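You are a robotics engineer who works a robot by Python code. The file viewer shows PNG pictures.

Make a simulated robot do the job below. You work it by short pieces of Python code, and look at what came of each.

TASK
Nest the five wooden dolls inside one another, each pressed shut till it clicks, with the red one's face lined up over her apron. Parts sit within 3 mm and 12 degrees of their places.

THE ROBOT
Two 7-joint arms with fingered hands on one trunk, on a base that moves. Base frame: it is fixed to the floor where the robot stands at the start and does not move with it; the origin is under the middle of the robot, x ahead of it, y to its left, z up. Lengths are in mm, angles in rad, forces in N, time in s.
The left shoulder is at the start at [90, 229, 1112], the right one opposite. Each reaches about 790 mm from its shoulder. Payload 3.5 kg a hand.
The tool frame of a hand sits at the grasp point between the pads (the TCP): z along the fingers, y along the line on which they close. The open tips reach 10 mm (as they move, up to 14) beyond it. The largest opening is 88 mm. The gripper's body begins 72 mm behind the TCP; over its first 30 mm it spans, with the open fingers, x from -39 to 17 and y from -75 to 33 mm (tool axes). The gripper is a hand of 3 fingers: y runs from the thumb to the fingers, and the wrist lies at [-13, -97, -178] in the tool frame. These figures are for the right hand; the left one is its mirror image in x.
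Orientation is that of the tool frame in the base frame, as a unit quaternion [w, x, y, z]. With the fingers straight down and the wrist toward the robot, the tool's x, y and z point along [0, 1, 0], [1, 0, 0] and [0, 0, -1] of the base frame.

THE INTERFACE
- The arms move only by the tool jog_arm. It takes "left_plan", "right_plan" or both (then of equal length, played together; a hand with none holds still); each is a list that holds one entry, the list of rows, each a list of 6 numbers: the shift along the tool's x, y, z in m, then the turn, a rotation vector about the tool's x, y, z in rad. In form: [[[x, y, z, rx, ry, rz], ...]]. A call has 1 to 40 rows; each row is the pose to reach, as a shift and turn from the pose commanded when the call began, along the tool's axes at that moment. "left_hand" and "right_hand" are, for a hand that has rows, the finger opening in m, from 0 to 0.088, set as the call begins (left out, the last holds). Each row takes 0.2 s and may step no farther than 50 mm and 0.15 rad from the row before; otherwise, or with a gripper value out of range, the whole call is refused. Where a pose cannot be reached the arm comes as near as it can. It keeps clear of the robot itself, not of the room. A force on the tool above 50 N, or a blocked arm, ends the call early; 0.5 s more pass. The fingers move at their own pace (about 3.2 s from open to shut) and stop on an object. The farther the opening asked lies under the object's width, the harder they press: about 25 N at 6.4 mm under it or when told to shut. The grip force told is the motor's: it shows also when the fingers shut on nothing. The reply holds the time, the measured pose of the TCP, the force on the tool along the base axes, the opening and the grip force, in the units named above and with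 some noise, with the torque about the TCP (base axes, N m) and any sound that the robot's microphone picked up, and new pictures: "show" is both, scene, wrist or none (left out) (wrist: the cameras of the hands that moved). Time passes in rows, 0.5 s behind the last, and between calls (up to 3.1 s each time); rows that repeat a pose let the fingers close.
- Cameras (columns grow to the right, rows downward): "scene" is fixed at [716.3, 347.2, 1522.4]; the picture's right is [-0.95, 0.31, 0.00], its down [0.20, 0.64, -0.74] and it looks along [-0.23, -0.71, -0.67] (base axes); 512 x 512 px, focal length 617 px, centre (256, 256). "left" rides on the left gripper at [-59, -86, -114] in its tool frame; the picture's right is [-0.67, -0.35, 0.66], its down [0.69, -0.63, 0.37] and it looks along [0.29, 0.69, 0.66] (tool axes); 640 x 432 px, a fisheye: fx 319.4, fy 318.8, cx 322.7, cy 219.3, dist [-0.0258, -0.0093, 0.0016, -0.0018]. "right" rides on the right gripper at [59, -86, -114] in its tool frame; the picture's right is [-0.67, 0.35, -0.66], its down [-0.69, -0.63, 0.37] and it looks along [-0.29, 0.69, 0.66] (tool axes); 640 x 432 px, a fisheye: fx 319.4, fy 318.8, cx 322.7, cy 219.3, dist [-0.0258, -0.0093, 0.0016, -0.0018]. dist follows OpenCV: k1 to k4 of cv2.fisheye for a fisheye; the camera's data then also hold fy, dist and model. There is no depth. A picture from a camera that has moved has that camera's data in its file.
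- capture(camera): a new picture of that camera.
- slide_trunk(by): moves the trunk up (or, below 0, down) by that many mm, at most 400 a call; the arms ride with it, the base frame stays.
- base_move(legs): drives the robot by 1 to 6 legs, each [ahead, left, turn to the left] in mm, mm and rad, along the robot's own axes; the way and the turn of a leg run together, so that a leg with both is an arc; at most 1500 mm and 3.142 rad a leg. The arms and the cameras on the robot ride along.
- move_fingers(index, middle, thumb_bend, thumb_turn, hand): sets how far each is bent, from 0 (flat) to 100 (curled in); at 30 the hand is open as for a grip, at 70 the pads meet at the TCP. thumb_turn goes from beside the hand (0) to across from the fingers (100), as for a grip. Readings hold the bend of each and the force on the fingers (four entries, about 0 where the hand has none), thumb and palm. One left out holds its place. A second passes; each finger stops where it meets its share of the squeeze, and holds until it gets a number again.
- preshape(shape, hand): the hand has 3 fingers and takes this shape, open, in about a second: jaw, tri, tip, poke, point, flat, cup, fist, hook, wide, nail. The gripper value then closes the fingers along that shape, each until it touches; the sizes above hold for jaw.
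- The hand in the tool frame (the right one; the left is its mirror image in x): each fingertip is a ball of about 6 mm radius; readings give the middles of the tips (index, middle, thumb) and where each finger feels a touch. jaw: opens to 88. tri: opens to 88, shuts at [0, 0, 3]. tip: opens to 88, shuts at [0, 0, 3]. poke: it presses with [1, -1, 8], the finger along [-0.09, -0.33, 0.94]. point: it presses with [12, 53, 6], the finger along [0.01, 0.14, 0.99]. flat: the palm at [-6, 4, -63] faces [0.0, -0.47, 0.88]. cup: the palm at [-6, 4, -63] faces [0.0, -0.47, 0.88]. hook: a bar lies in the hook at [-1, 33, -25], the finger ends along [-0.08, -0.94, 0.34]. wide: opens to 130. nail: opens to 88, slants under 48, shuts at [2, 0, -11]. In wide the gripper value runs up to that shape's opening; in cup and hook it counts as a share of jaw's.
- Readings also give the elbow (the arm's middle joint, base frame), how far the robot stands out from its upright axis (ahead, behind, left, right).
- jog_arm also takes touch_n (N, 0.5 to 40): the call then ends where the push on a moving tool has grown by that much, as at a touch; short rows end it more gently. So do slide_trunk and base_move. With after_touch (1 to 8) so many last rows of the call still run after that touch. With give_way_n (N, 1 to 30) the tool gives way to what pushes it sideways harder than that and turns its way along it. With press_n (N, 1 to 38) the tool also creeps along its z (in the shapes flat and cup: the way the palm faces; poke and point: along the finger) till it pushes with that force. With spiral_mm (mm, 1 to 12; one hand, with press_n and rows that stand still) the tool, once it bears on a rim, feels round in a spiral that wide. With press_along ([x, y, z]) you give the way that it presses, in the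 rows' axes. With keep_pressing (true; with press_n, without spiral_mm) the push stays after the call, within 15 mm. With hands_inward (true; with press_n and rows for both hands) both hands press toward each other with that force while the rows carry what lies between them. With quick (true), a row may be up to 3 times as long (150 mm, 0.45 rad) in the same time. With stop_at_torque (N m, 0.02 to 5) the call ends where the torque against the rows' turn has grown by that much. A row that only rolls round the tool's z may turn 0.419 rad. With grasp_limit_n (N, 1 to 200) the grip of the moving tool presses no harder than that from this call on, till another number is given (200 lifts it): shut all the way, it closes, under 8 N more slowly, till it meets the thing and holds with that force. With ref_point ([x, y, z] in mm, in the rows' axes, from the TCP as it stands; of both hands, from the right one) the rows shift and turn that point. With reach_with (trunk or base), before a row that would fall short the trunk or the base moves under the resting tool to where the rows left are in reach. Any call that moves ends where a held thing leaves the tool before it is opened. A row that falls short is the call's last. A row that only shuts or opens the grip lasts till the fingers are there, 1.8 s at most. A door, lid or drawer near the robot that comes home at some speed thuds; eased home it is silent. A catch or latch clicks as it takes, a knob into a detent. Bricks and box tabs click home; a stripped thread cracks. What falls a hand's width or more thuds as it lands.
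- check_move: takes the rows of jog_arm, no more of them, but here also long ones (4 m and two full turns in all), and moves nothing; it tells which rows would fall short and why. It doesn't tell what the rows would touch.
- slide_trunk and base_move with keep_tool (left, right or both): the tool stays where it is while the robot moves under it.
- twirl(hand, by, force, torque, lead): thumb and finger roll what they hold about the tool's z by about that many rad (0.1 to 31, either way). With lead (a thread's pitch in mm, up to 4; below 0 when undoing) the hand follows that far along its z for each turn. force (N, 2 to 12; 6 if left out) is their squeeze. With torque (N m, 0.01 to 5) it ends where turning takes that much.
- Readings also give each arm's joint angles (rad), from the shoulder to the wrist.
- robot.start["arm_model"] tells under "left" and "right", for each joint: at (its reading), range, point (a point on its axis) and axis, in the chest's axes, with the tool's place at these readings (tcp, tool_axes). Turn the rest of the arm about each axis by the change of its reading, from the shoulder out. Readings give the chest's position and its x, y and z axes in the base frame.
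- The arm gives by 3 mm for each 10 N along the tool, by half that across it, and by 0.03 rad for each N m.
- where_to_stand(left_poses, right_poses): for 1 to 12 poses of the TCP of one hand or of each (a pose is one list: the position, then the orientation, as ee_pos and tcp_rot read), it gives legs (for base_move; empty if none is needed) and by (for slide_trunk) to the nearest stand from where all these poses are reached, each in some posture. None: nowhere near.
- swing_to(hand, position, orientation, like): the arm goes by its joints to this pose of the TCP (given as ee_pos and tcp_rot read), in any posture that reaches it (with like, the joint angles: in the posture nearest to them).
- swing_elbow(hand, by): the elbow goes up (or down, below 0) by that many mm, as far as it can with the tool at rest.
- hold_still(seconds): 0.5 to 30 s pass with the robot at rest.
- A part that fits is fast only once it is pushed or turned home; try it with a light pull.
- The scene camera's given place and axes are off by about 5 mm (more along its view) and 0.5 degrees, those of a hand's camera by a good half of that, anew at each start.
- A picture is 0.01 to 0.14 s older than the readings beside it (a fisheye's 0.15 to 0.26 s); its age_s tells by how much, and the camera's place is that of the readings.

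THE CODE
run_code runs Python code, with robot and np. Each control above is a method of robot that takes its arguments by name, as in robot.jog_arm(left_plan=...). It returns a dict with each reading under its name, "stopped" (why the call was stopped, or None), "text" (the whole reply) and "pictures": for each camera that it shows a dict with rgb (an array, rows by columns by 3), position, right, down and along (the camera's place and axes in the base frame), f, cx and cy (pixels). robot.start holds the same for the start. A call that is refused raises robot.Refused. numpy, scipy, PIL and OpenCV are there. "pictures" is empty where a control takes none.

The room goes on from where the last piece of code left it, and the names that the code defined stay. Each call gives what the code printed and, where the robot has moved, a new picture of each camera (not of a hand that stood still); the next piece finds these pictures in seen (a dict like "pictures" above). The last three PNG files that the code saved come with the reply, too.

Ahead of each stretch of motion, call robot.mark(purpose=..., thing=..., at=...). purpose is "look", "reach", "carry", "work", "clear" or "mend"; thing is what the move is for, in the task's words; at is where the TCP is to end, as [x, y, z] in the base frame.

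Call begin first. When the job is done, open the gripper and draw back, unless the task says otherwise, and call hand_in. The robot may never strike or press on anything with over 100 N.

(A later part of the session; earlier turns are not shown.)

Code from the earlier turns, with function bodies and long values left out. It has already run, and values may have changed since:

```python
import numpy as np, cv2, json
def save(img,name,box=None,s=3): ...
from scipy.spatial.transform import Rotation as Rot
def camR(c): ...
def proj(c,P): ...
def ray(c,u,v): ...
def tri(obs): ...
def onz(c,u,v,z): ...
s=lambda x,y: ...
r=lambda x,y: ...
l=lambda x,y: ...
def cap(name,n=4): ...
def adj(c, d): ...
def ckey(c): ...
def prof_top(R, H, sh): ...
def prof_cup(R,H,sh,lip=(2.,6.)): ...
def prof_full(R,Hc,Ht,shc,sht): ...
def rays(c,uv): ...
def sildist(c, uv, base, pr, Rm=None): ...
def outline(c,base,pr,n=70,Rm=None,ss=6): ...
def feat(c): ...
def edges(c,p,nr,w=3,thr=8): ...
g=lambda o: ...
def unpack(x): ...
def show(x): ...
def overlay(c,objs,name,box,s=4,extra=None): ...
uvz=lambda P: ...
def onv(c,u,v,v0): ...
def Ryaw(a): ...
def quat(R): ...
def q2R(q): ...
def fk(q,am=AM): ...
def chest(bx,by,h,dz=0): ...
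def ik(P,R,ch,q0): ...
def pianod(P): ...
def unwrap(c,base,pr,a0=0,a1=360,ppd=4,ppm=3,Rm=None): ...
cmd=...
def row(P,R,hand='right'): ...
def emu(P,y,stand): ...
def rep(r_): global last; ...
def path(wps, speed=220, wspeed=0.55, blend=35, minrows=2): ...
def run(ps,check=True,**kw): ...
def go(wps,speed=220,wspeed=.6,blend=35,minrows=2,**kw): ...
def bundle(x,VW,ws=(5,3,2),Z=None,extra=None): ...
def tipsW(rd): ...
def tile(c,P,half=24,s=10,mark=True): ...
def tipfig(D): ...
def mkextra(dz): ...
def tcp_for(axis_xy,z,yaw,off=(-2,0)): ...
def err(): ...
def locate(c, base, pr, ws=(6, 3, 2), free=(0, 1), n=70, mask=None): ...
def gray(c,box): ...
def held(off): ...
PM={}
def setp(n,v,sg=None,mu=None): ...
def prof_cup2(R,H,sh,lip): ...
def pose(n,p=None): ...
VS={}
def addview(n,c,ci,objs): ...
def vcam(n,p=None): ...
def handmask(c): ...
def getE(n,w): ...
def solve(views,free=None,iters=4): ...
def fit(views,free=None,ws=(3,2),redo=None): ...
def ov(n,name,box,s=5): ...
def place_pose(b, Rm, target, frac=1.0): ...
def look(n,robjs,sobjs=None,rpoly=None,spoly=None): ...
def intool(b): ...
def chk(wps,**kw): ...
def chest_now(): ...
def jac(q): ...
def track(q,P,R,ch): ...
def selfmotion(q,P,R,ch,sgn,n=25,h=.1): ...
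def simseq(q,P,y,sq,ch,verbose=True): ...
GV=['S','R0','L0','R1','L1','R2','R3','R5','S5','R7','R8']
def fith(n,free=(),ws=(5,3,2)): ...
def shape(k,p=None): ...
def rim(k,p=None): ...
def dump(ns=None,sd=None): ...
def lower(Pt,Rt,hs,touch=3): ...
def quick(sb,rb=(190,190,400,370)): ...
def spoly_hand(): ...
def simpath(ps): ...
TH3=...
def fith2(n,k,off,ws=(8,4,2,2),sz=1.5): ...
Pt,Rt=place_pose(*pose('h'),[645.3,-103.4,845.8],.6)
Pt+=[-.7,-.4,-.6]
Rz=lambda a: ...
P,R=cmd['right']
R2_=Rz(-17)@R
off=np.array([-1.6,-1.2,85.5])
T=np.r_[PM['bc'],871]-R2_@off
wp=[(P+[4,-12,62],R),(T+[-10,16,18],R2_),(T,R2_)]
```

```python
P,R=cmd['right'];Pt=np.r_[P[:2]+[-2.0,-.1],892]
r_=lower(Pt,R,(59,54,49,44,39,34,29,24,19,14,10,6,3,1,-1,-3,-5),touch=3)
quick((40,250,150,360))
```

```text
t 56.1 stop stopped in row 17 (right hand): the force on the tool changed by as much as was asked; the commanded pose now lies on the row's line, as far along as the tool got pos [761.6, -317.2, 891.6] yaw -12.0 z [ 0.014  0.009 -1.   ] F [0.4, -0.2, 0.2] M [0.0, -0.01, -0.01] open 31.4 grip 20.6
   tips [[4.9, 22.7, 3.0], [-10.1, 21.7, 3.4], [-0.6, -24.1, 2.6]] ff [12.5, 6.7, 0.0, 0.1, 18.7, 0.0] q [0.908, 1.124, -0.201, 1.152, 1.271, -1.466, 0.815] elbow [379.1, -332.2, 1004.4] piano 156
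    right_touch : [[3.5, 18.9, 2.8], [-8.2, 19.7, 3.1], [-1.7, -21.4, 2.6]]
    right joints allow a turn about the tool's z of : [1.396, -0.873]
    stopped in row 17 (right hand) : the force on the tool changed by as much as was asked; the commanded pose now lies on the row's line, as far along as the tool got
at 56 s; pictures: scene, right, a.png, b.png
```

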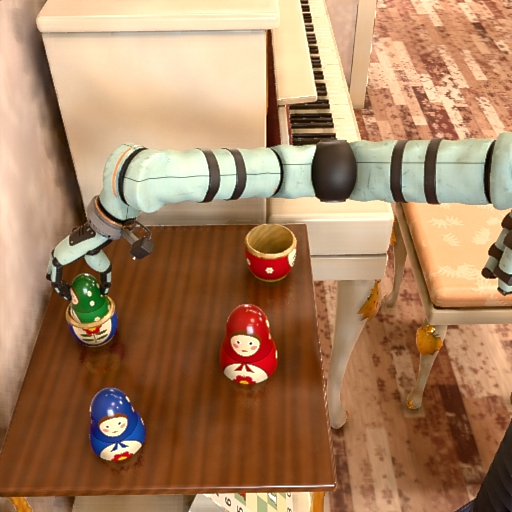

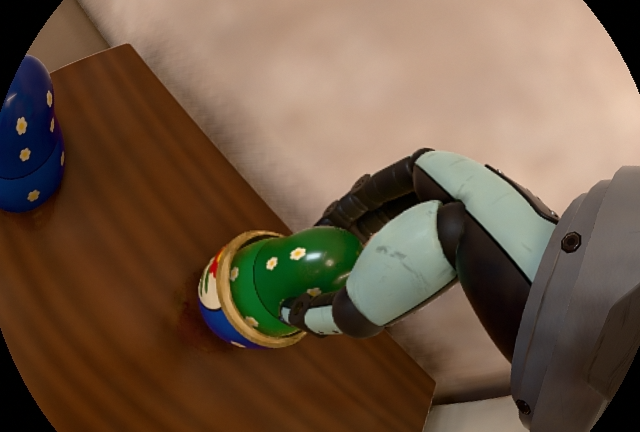

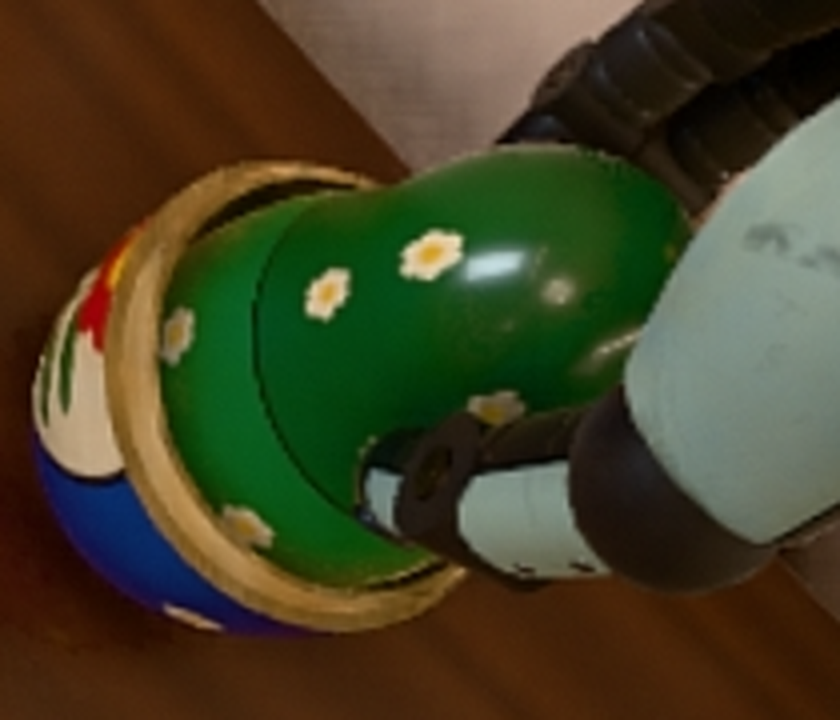

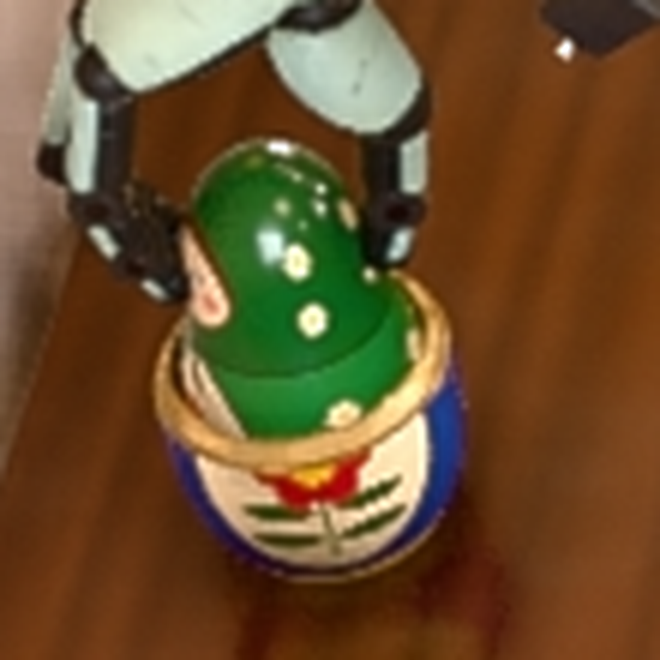

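```python
P,R=cmd['right'];T=tcp_for(PM['bt'],859.5,0,(-1.5,-.6))
wp=[(P+[0,0,70],-10),(T+[0,-10,85],0),(T+[0,0,3],0)]
mm,pd=simpath(path(wp,200,.6,30))
robot.mark(purpose='clear',thing='green doll',at=P.round(1).tolist())
r_=run([(P,R)],check=False,right_hand=0.050)
robot.mark(purpose='reach',thing='blue top half',at=T.round(1).tolist())
r_=go(wp,speed=200,blend=30,right_hand=0.070)
TH=[[(252,332),(282,310),(330,290),(345,260),(420,200),(470,330),(330,355),(252,365)]]
look('15',[('bt','t1')],[('bc','t2'),('g','h')],rpoly=TH);setp('t1',PM['bt'],5);setp('t2',PM['bc'],5);setp('h',[*PM['bc'],806.5,0,0],[2,2,.5,.03,.03])
fit(['R15','S15'],['t1','t2','h'],(7,3,2));print(PM['t1'],PM['bt'],intool([*PM['t1'],856]),intool([*PM['bt'],856]),err());dump(['bc','t2','h'])
ov('R15','a.png',(180,170,420,370),4);ov('S15','b.png',(40,250,150,360),6)
```

```text
sim q [ 1.02  0.89 -0.39  1.33  1.16 -1.56  1.02] elbow [ 414. -269.  972.] margin 1.08 piano 157 lowest elbow 972
t 57.3 stop None pos [762.0, -317.6, 891.3] yaw -12.0 z [ 0.014  0.009 -1.   ] F [0.0, 0.1, 0.2] M [-0.02, 0.01, -0.01] open 48.8 grip 0.0
   tips [[4.9, 31.0, 3.4], [-10.2, 30.0, 3.4], [-0.4, -31.9, 2.3]] ff [0.1, 0.0, 0.0, 0.0, 0.1, 0.0] q [0.909, 1.122, -0.201, 1.147, 1.269, -1.463, 0.812] elbow [379.1, -332.2, 1004.4] piano 156
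    left_mean force : [0.01, 0.08, -0.18]
    right_mean force : [0.3, 0.35, -0.07]
    right joints allow a turn about the tool's z of : [1.396, -0.873]
t 59.8 stop None pos [761.4, -129.3, 863.0] yaw -0.2 z [ 0.001  0.001 -1.   ] F [0.2, 0.3, -0.6] M [-0.01, -0.04, -0.01] open 68.6 grip 0.0
   tips [[4.5, 40.8, 3.4], [-10.0, 40.2, 3.2], [-0.1, -42.5, 1.8]] ff [0.0, 0.1, 0.1, 0.0, 0.0, 0.0] q [1.018, 0.894, -0.389, 1.342, 1.164, -1.567, 1.025] elbow [412.6, -269.5, 971.5] piano 217
    right joints allow a turn about the tool's z of : [1.571, -1.222]
median px 0.39
[ 758.86965834 -131.88183553] [ 758.91441998 -130.35481583] [-2.6 -2.5  7. ] [-1.1 -2.5  7. ] [ 1.88558002 -0.44518417  0.5       ]
bc [ 763.2 -316.9] 
t2 [ 763.  -317.9] 
h [ 763.223 -317.521  806.538    0.005   -0.009]
at 60 s; pictures: scene, right, a.png, b.png
```

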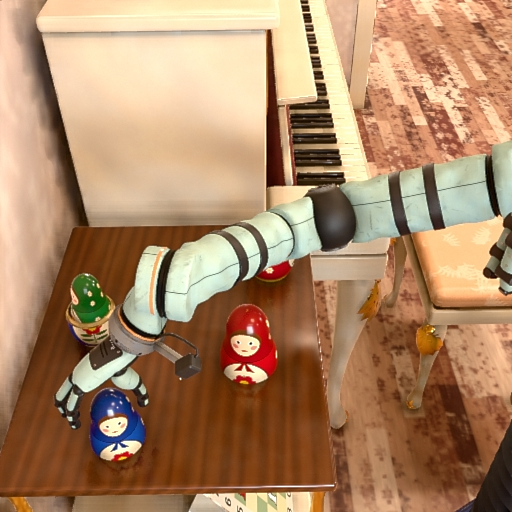

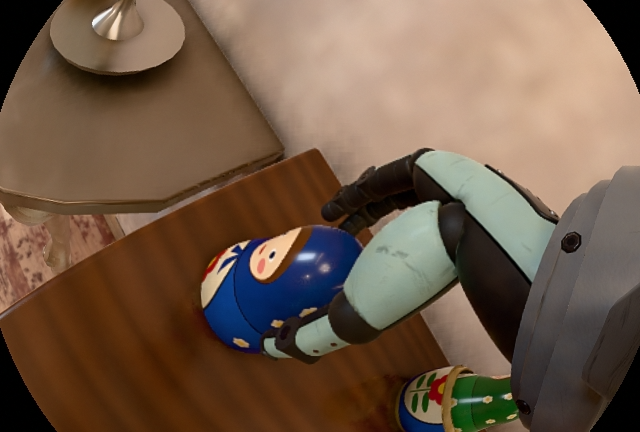

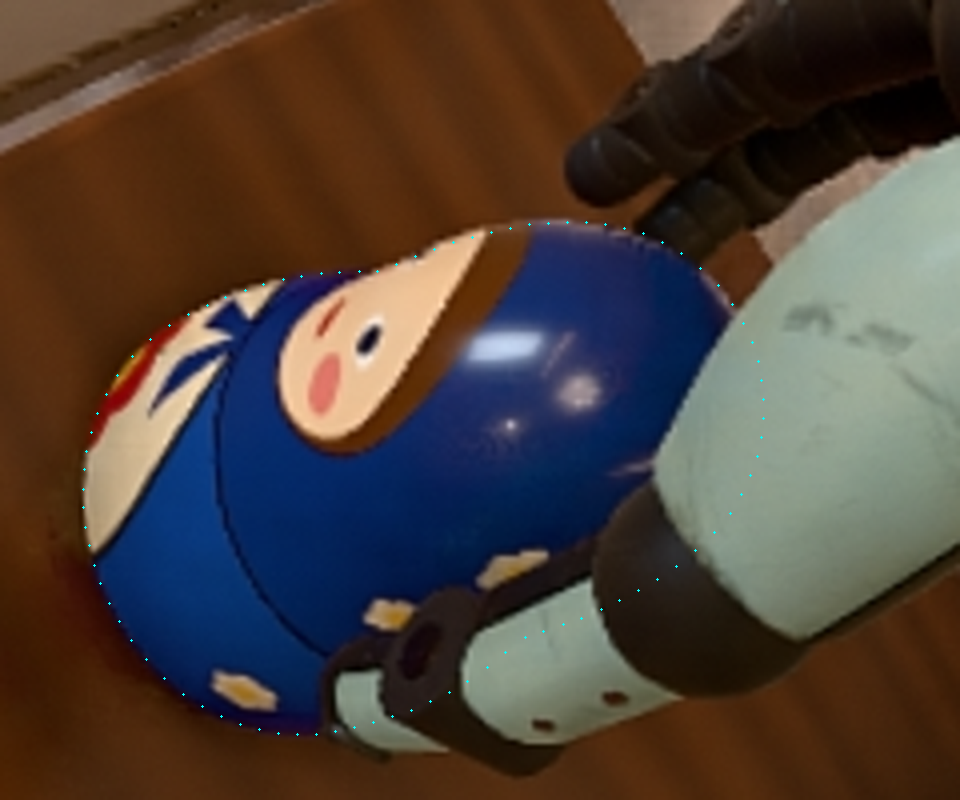

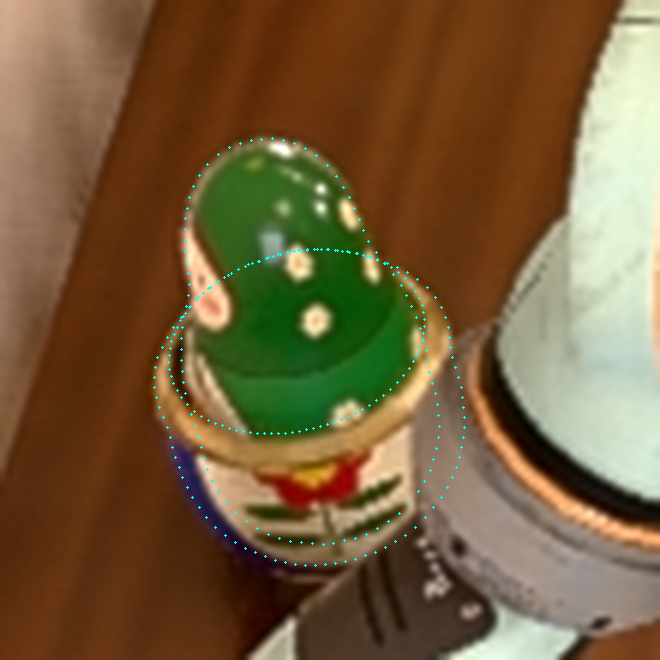

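```python
VS['R15']['objs']=[('bt','bt')];GV.append('R15');fit(GV,['szb','vR15','bt'],(3,2),redo=['R15']);dump(['szb','vR15','bt'])
P,R=cmd['right'];P=P+R@[0,-.7,3]
r_=run([(P,R)]*5,check=False,right_hand=0.0,grasp_limit_n=22)
quick((50,350,170,470),(180,170,420,370))
```

```text
median px 0.27
szb [35.448 51.799 89.312 -0.001  0.002 -0.022] 
vR15 [ 0.001 -0.001  0.001 -0.865 -0.759 -0.148] 
bt [ 758.9 -130.4] 
t 61.3 stop None pos [760.0, -130.7, 859.2] yaw -0.2 z [ 0.001  0.001 -1.   ] F [-0.1, 0.6, 0.0] M [-0.03, 0.04, -0.01] open 42.0 grip 21.4
   tips [[4.8, 27.1, 3.1], [-8.7, 28.4, 3.0], [-0.1, -27.5, 2.8]] ff [10.4, 5.9, 0.0, 0.1, 15.8, 0.0] q [1.011, 0.892, -0.391, 1.347, 1.159, -1.56, 1.026] elbow [409.0, -271.5, 973.8] piano 215
    left_mean force : [0.17, 0.08, 0.1]
    right_mean force : [-0.2, -0.02, 0.22]
    right_touch : [[4.1, 24.1, 4.9], [-8.7, 25.4, 4.5], [-1.3, -23.9, 2.8]]
    right joints allow a turn about the tool's z of : [1.571, -1.222]
at 61 s; pictures: scene, right, a.png, b.png
```

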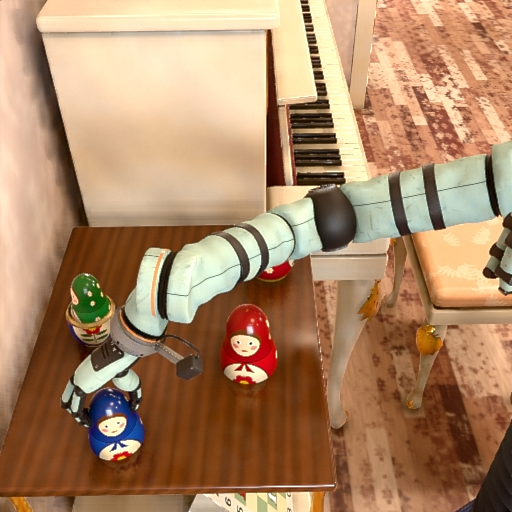

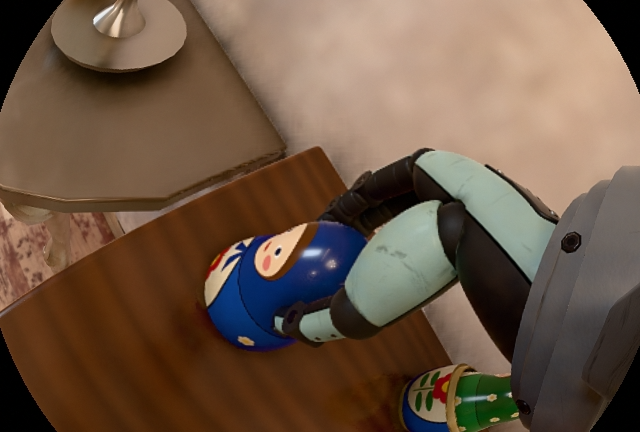

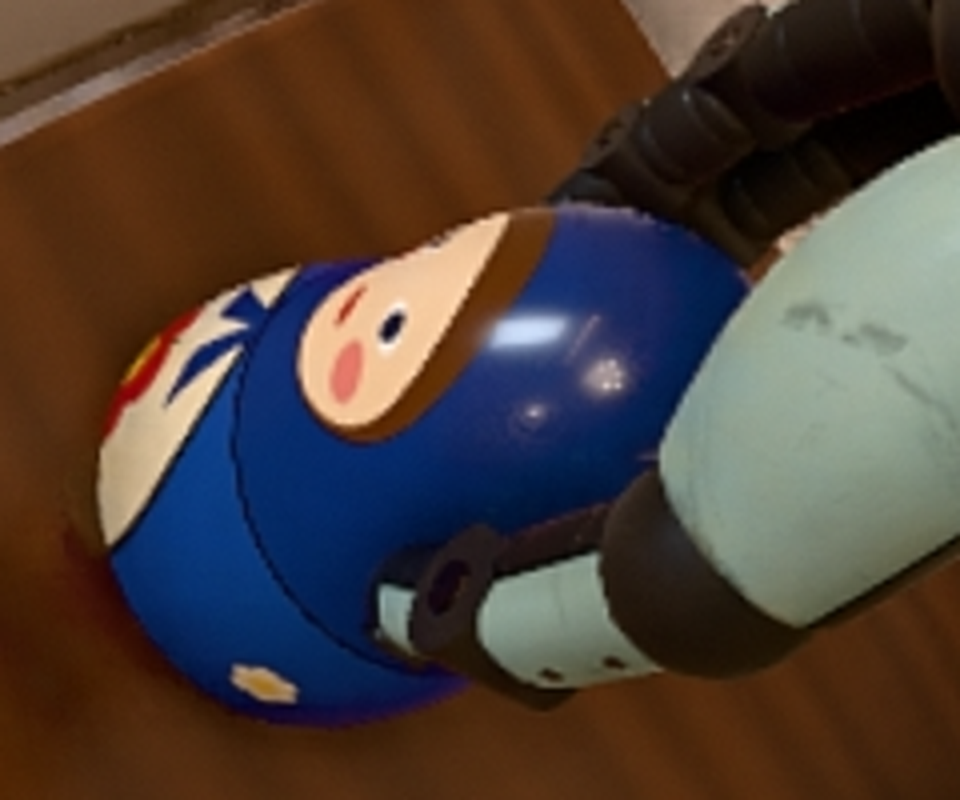

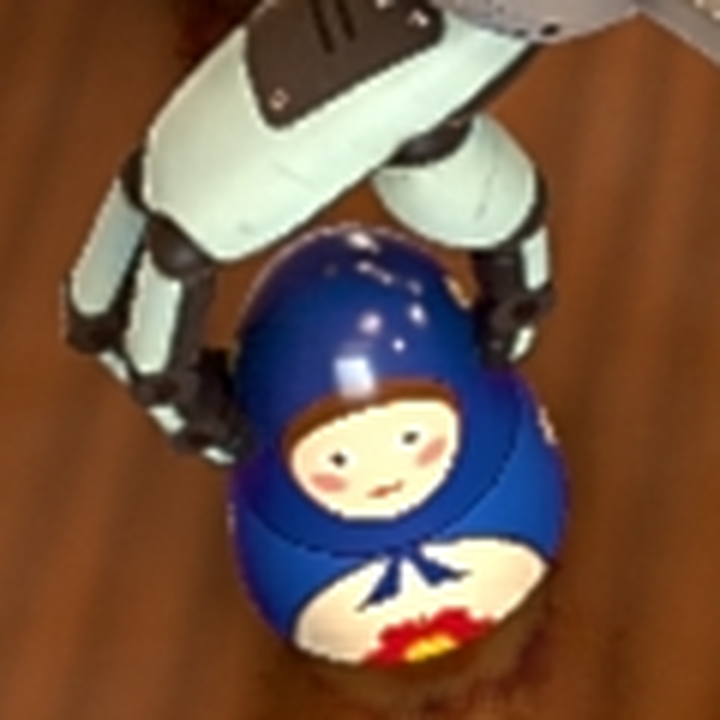

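```python
P,R=cmd['right'];T=tcp_for([763.1,-317.2],936,-5,(-.3,-.5))
wp=[(P+[0,-8,80],0),(T+[0,70,66],-3),(T+[0,0,66],-5),(T,-5)]
mm,pd=simpath(path(wp,200,.6,30))
robot.mark(purpose='carry',thing='blue top half onto the blue bottom half',at=[round(T[0],1),round(T[1],1),911])
r_=go(wp,speed=200,blend=30)
TH4=[[(268,315),(290,297),(332,288),(345,255),(365,235),(420,200),(470,330),(330,350),(268,342)],[(312,220),(322,195),(380,160),(400,230),(368,242),(345,220)]]
look('16',[],['bc',('bt','h')],rpoly=TH4,spoly=spoly_hand())
fith2('16','bt',[-.3,-.5,56.4]);print(PM['bc'])
ov('R16','a.png',(170,190,400,370),4);ov('S16','b.png',(30,225,140,355),7)
```

```text
sim q [ 1.01  1.14 -0.18  1.07  1.38 -1.55  0.64] elbow [ 393. -325. 1025.] margin 1.01 piano 162 lowest elbow 977
t 64.0 stop None pos [765.1, -318.3, 938.0] yaw -4.9 z [-0.    -0.003 -1.   ] F [0.0, -0.3, -0.2] M [0.04, 0.02, 0.01] open 38.3 grip 22.1
   tips [[5.3, 25.5, 2.9], [-10.2, 28.0, 3.1], [-1.5, -27.6, 1.9]] ff [13.2, 8.4, 0.0, 0.0, 21.0, 0.0] q [1.016, 1.145, -0.178, 1.08, 1.384, -1.566, 0.653] elbow [389.1, -326.0, 1029.7] piano 161
    right_touch : [[4.0, 23.9, 3.1], [-9.4, 24.2, 2.7], [-2.7, -24.0, 3.6]]
    right joints allow a turn about the tool's z of : [1.396, -0.698]
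median px 0.37
h [ 764.942 -322.366  881.403   -0.014   -0.007] [0.369 0.588 0.683 0.013 0.013]
vR16 [ 0.     0.     0.    -0.044 -0.327  0.225] [0.001 0.001 0.001 0.419 0.43  0.456]
in tool [-3.9  0.2 56.6] err [ 1.5 -1.4  2. ]
[ 763.23108071 -316.86206657]
at 64 s; pictures: scene, right, a.png, b.png
```

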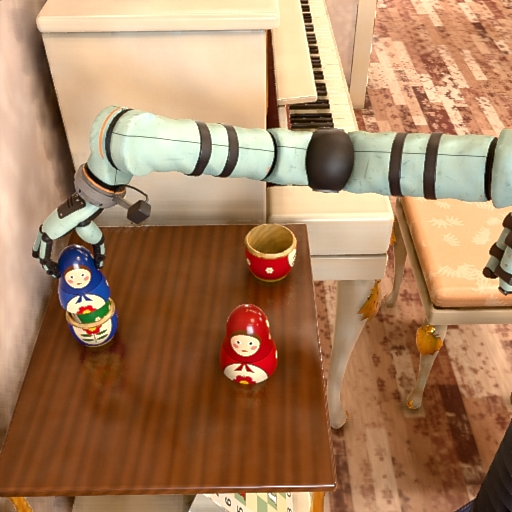

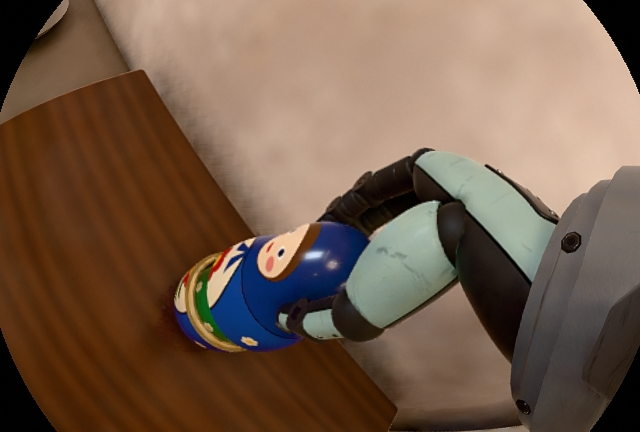

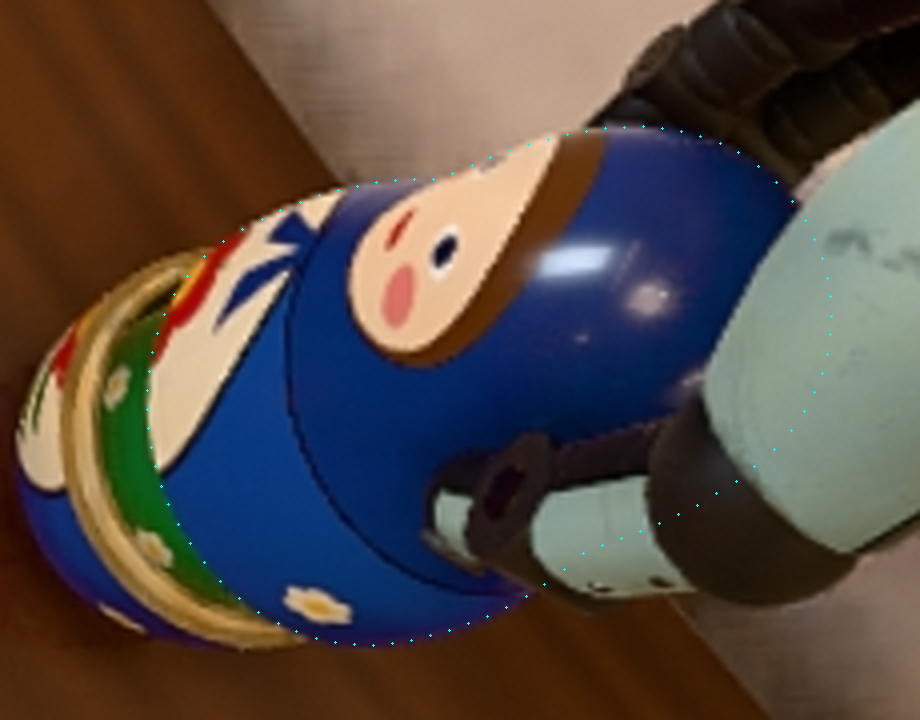

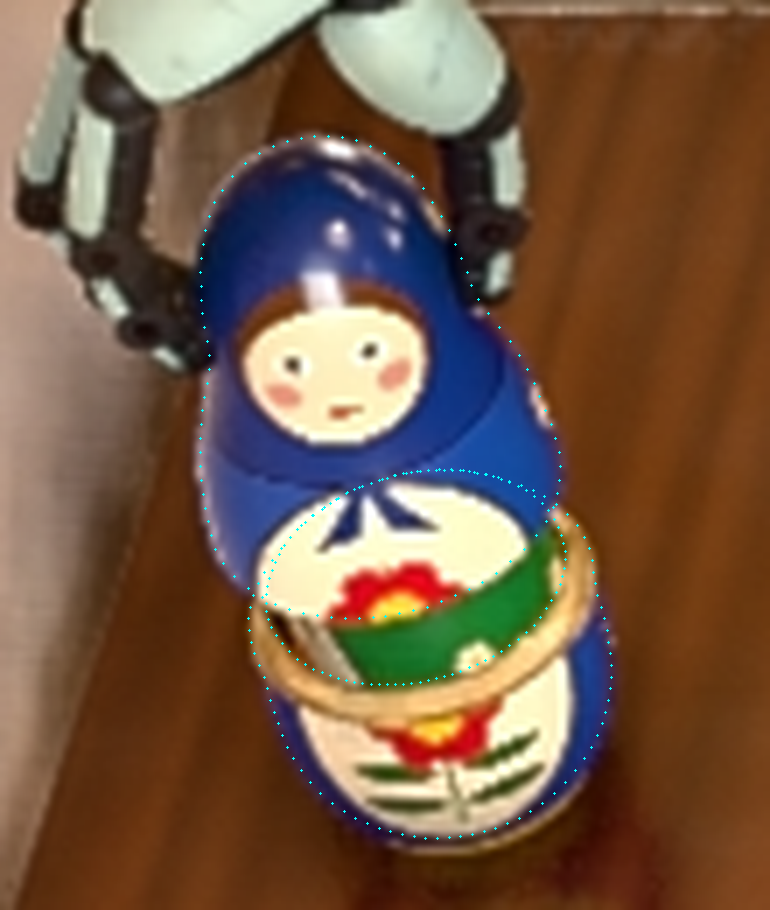

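```python
Pt,Rt=place_pose(*pose('h'),[763.1,-317.4,854.6],.6);Pt+=err()-[.2,-.7,0];print(Pt,Pt-cmd['right'][0])
robot.mark(purpose='work',thing='blue doll, press shut till it clicks',at=Pt.round(1).tolist())
r_=lower(Pt,Rt,(21,17,12,8,5,2,0,-2,-4,-5),touch=9)
quick((40,245,150,355),(180,190,400,370))
```

```text
[ 763.3116828  -313.09786909  911.22722011] [ -0.31256127   3.84685037 -24.77277989]
t 66.5 stop None pos [763.1, -313.2, 910.5] yaw -4.9 z [-0.007  0.007 -1.   ] F [-0.7, -0.5, 6.5] M [-0.03, -0.01, -0.01] open 37.6 grip 22.0
   tips [[5.4, 26.2, 3.0], [-10.4, 26.5, 2.2], [-1.0, -28.8, 3.3]] ff [12.8, 8.1, 0.1, 0.0, 21.3, 0.0] q [0.967, 1.119, -0.18, 1.084, 1.358, -1.504, 0.644] elbow [387.5, -326.6, 1015.1] piano 161
    right_touch : [[5.3, 23.0, 4.0], [-9.3, 23.6, 2.8], [-1.4, -25.2, 2.9]]
    right joints allow a turn about the tool's z of : [1.396, -0.698]
    heard : snap
at 66 s; pictures: scene, right, a.png, b.png
```

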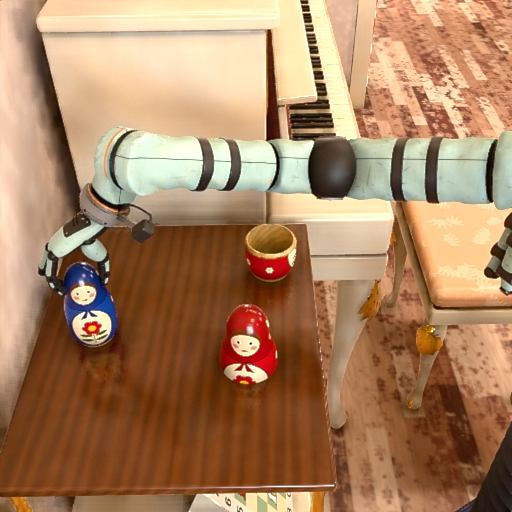

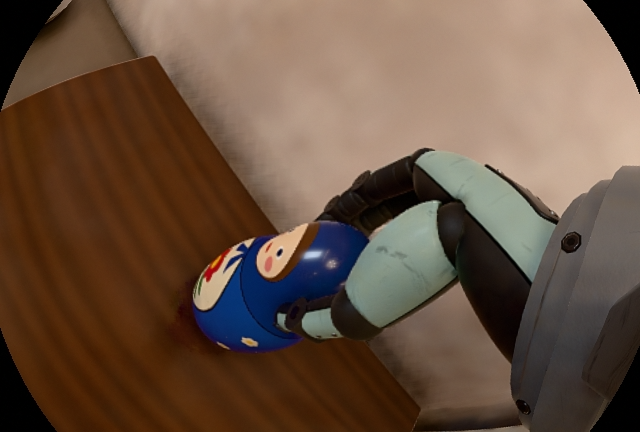

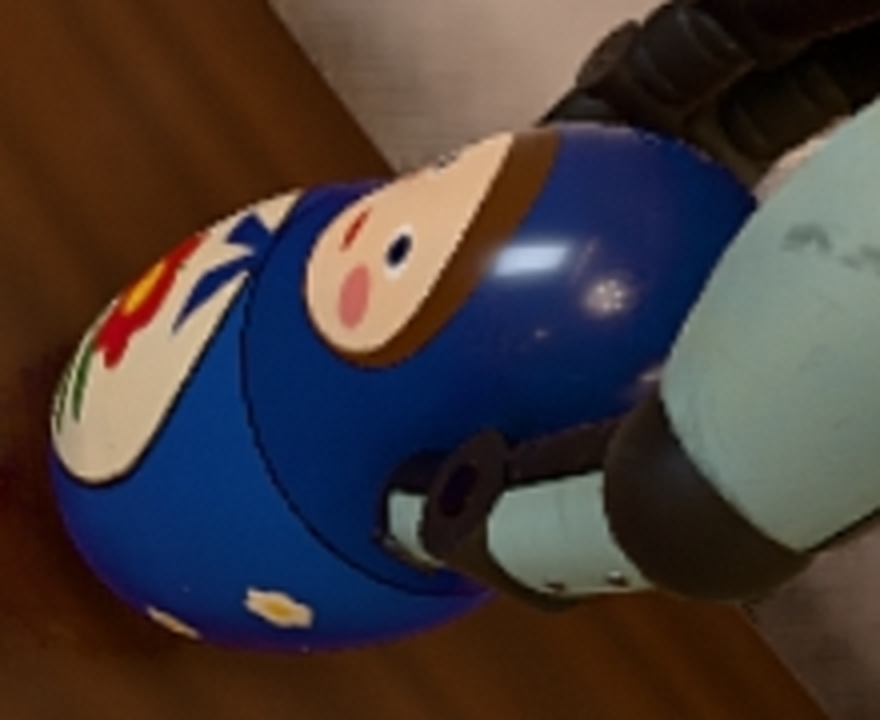

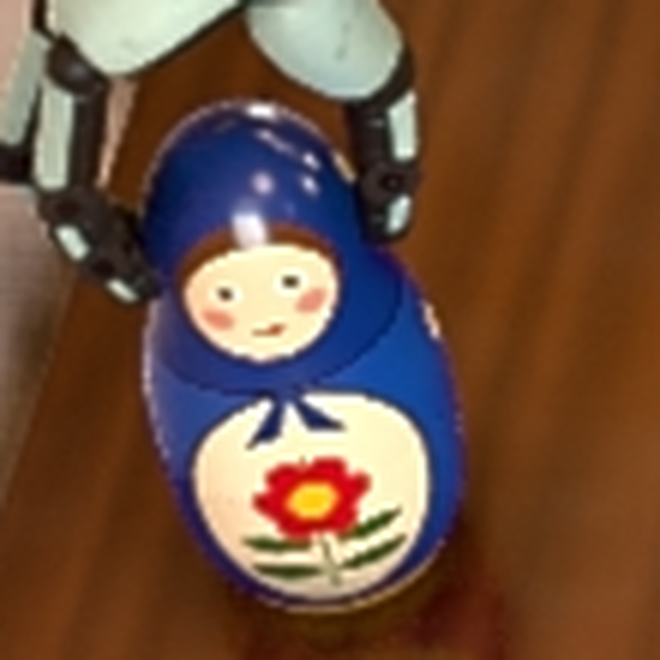

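```python
P,R=cmd['right']
robot.mark(purpose='work',thing='blue doll, light pull to check that it is shut',at=(P+[0,0,15]).round(1).tolist())
r_=run([(P+[0,0,7],R),(P+[0,0,15],R)])
quick((40,245,150,355),(180,190,400,370))
# plan the rest on the arm model
P,R=cmd['right'];ch=chest_now()
for yrc in(-20,0):
  for yp in(-70,-62):
    print(yrc,yp);simseq(np.array(last['right_joint angles']),P,-5,[('',P+[0,0,75],-5),('',[466,-366,1000],yrc),('rc',[466,-366,915],yrc),('',[466,-366,985],yrc),('',[560,-196,965],yp),('rt',[560,-196,868],yp),('',[560,-196,1000],yp),('rc+',[466,-368,1040],yp+99),('rc',[466,-368,930],yp+99)],ch)
```

```text
t 67.8 stop None pos [765.1, -313.4, 922.0] yaw -4.9 z [-0.008  0.009 -1.   ] F [-0.1, 0.7, -1.8] M [0.03, -0.01, 0.0] open 37.4 grip 22.2
   tips [[5.4, 26.2, 3.0], [-10.4, 26.5, 2.2], [-0.7, -27.3, 2.6]] ff [12.9, 7.8, 0.1, 0.1, 20.3, 0.0] q [0.988, 1.129, -0.178, 1.089, 1.375, -1.538, 0.656] elbow [387.9, -328.6, 1021.9] piano 159
    right_touch : [[5.5, 23.2, 4.0], [-8.4, 24.3, 2.9], [-1.5, -24.4, 3.4]]
    right joints allow a turn about the tool's z of : [1.396, -0.698]
-20 -70
    rc [-0.21  0.96  0.88  2.25  1.61 -2.04  1.26] [ 138. -407.  935.] lim 0.26 piano 144
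    rt [-0.8   2.55  0.66  1.93  1.91 -1.52  2.9 ] [ 367. -272. 1230.] lim 0.02 piano 225
    rc+ [-0.08  1.25  1.13  1.85  2.44 -2.25  0.58] [ 193. -430. 1006.] lim 0.25 piano 76
    rc [ 0.    0.91  1.01  1.97  2.19 -2.26  0.43] [ 181. -391.  911.] lim 0.48 piano 62
-20 -62
    rc [-0.21  0.96  0.88  2.25  1.61 -2.04  1.26] [ 138. -407.  935.] lim 0.26 piano 144
    rt [-0.77  2.52  0.63  1.99  1.8  -1.45  2.8 ] [ 360. -280. 1233.] lim 0.05 piano 219
    rc+ [-0.08  1.27  1.11  1.79  2.53 -2.27  0.46] [ 196. -431. 1012.] lim 0.30 piano 66
    rc [ 0.    0.94  0.99  1.9   2.28 -2.28  0.32] [ 184. -395.  919.] lim 0.39 piano 50
0 -70
    rc [-0.17  0.91  0.95  2.16  1.77 -1.98  0.81] [ 141. -398.  919.] lim 0.35 piano 113
    rt [-0.78  2.56  0.63  1.93  1.91 -1.49  2.89] [ 367. -268. 1234.] lim 0.00 piano 230
    rc+ [-0.05  1.23  1.12  1.85  2.45 -2.3   0.61] [ 198. -429. 1002.] lim 0.24 piano 76
    rc [ 0.03  0.89  1.01  1.97  2.2  -2.32  0.46] [ 187. -386.  905.] lim 0.47 piano 62
0 -62
    rc [-0.17  0.91  0.95  2.16  1.77 -1.98  0.81] [ 141. -398.  919.] lim 0.35 piano 113
    rt [-0.75  2.53  0.6   1.99  1.8  -1.42  2.8 ] [ 360. -277. 1237.] lim 0.03 piano 224
    rc+ [-0.05  1.26  1.1   1.79  2.54 -2.3   0.49] [ 200. -430. 1008.] lim 0.29 piano 65
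    rc [ 0.03  0.93  1.    1.91  2.29 -2.32  0.35] [ 189. -392.  914.] lim 0.38 piano 50
at 68 s; pictures: scene, right, a.png, b.png
```

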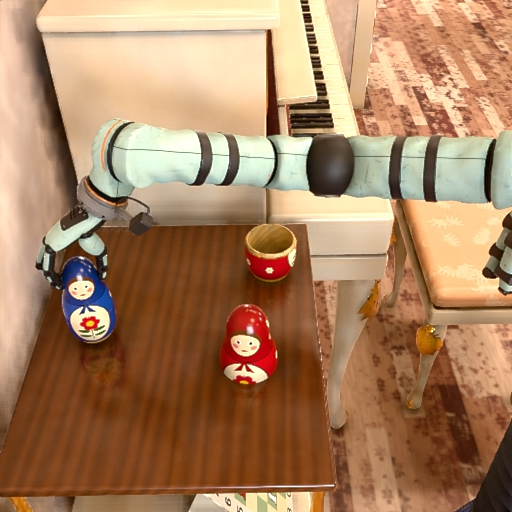

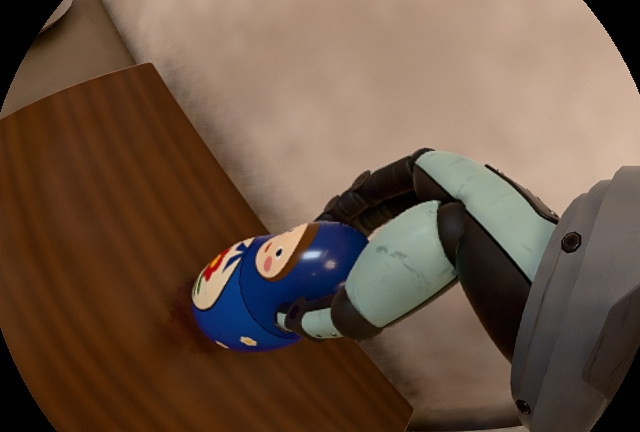

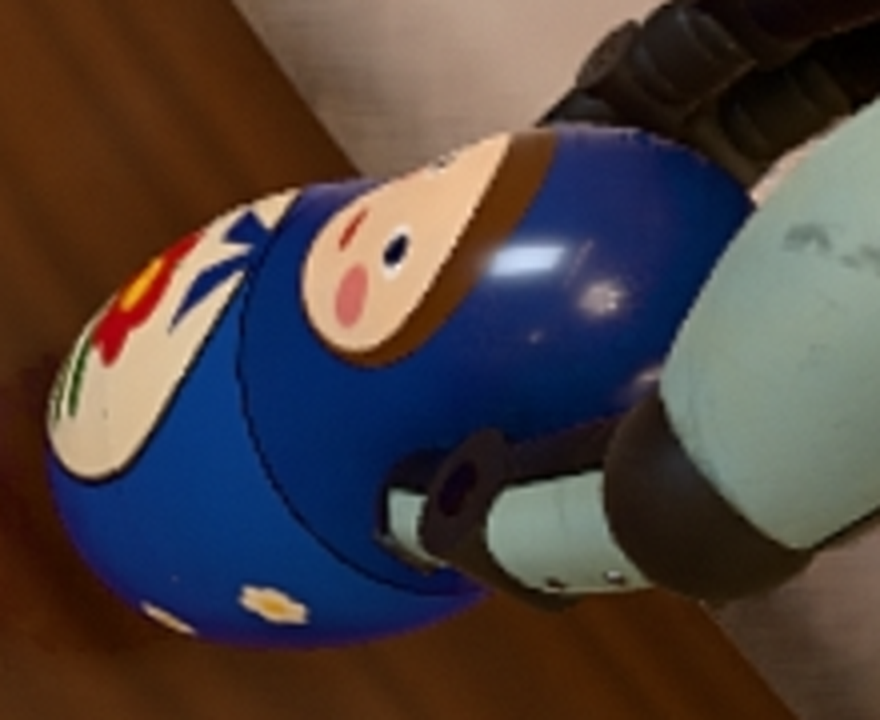

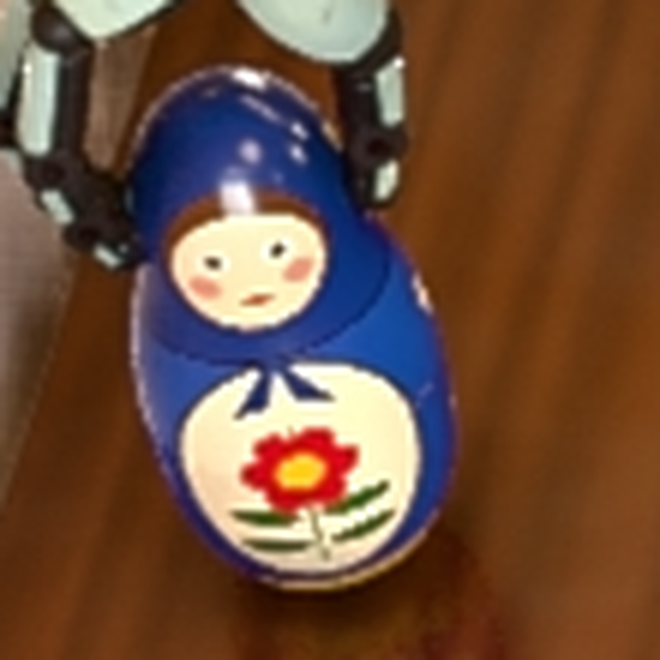

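```python
P,R=cmd['right'];R2_=Rz(-12)@R;off=np.array([-3.5,0,108.3]);T=np.r_[PM['rc'],882]-R2_@off
wp=[(P+[-15,-3,45],R),(T+[110,20,20],Rz(-9)@R),(T+[0,0,20],R2_),(T,R2_)]
mm,pd=simpath(path(wp,190,.6,35))
robot.mark(purpose='carry',thing='blue doll into the red bottom half',at=[round(T[0],1),round(T[1],1),915])
r_=go(wp,speed=190,blend=35)
look('17',[],['rc',('b','h')],rpoly=TH4,spoly=spoly_hand())
fith2('17','b',off);print(PM['rc'])
ov('R17','a.png',(140,190,400,390),4);ov('S17','b.png',(215,140,325,290),6)
```

```text
sim q [-0.25  1.18  1.06  2.18  1.9  -2.12  1.34] elbow [ 157. -431.  995.] margin 0.33 piano 107 lowest elbow 995
t 70.6 stop None pos [466.9, -364.4, 991.9] yaw -17.1 z [-0.002  0.009 -1.   ] F [0.0, 0.6, -1.6] M [0.01, 0.0, -0.01] open 37.4 grip 22.3
   tips [[5.4, 26.2, 3.0], [-10.4, 26.5, 2.2], [1.4, -27.6, 3.5]] ff [13.4, 7.6, 0.1, 0.0, 20.7, 0.0] q [-0.26, 1.18, 1.072, 2.194, 1.915, -2.126, 1.351] elbow [154.5, -432.3, 999.6] piano 140
    right_touch : [[5.2, 23.2, 4.5], [-8.5, 24.7, 3.1], [-0.3, -24.3, 3.4]]
    right joints allow a turn about the tool's z of : [1.222, -1.571]
median px 0.43
h [ 465.211 -368.606  883.838   -0.012    0.006] [0.539 0.674 0.6   0.009 0.007]
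vR17 [-0.    -0.     0.    -0.076  0.048  0.005] [0.001 0.001 0.001 0.432 0.454 0.456]
in tool [ -5.4   0.1 108. ] err [-0.7  1.3  1.6]
[ 466.29764796 -368.03559715]
at 71 s; pictures: scene, right, a.png, b.png
```

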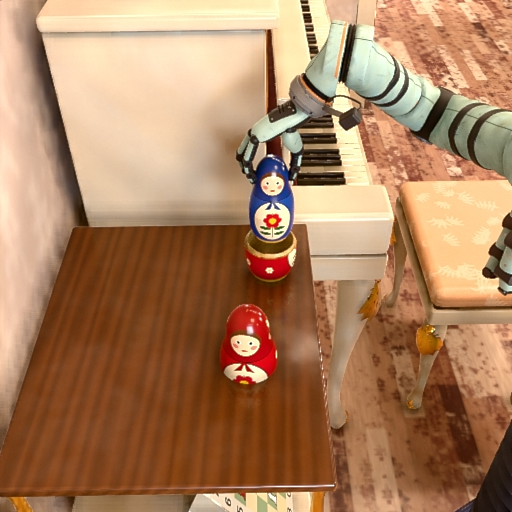

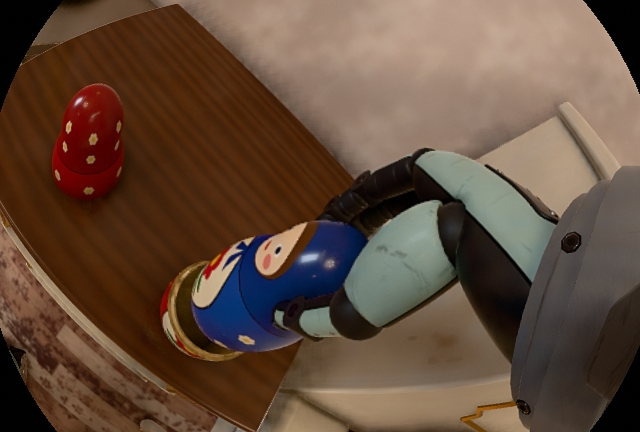

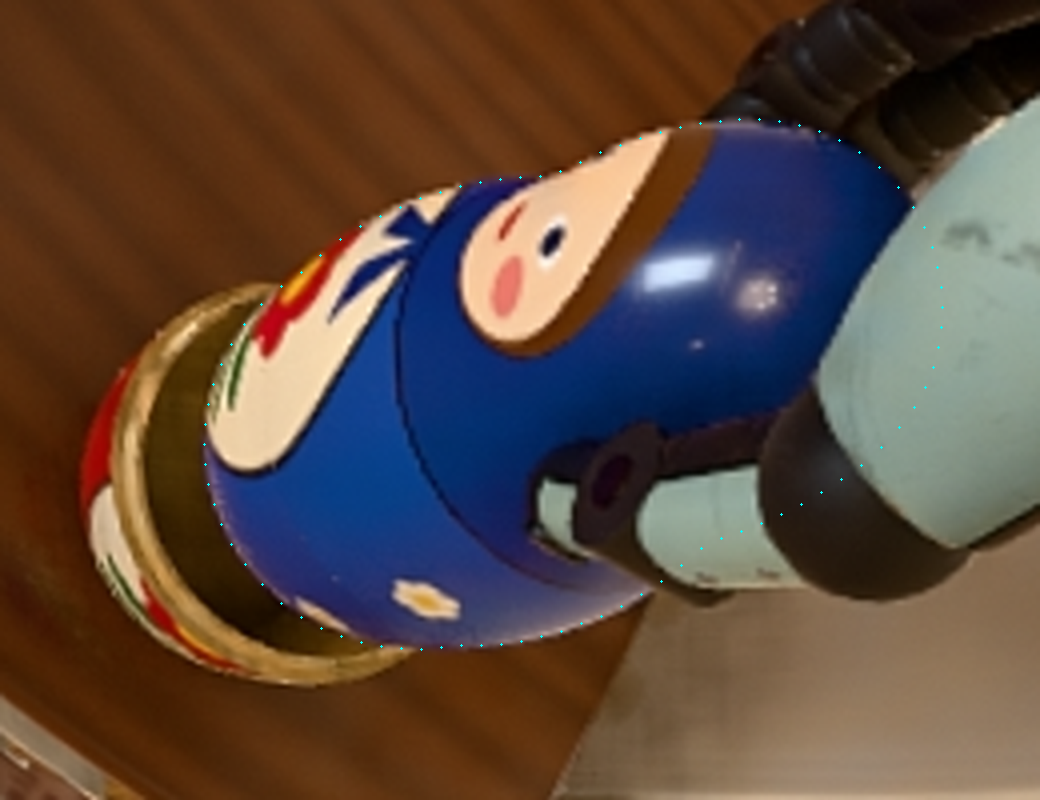

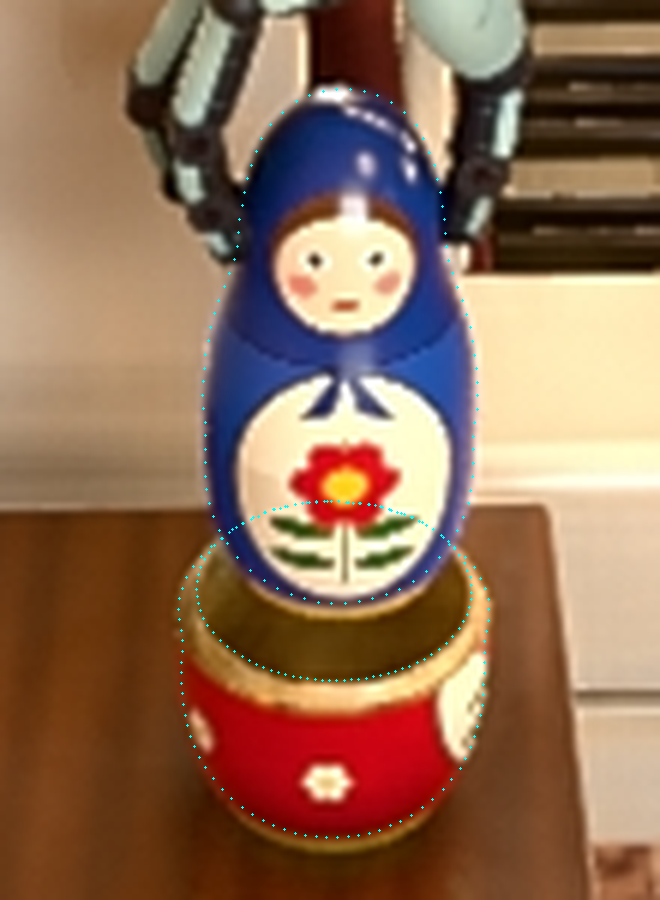

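```python
P,R=cmd['right'];Pt=np.r_[P[:2]+[.4,.6],914.7]
r_=lower(Pt,R,(70,65,60,55,50,45,40,35,30,25,20,15,10,6,3,1,-1,-3,-5),touch=3.5)
quick((215,170,325,290),(150,190,400,390))
```

```text
t 74.9 stop stopped in row 19 (right hand): the force on the tool changed by as much as was asked; the commanded pose now lies on the row's line, as far along as the tool got pos [467.5, -364.4, 917.0] yaw -17.1 z [-0.003  0.008 -1.   ] F [-0.5, 1.1, 0.8] M [0.04, -0.01, -0.02] open 37.4 grip 21.6
   tips [[3.6, 26.4, 2.7], [-10.1, 28.4, 3.3], [0.8, -27.8, 2.3]] ff [14.8, 7.9, 0.1, 0.0, 21.6, 0.0] q [-0.185, 0.949, 0.894, 2.241, 1.646, -2.051, 1.206] elbow [140.9, -402.6, 930.4] piano 141
    right_touch : [[4.3, 24.3, 3.0], [-8.5, 24.3, 4.6], [-1.6, -23.6, 3.0]]
    right joints allow a turn about the tool's z of : [1.222, -1.92]
    stopped in row 19 (right hand) : the force on the tool changed by as much as was asked; the commanded pose now lies on the row's line, as far along as the tool got
at 75 s; pictures: scene, right, a.png, b.png
```

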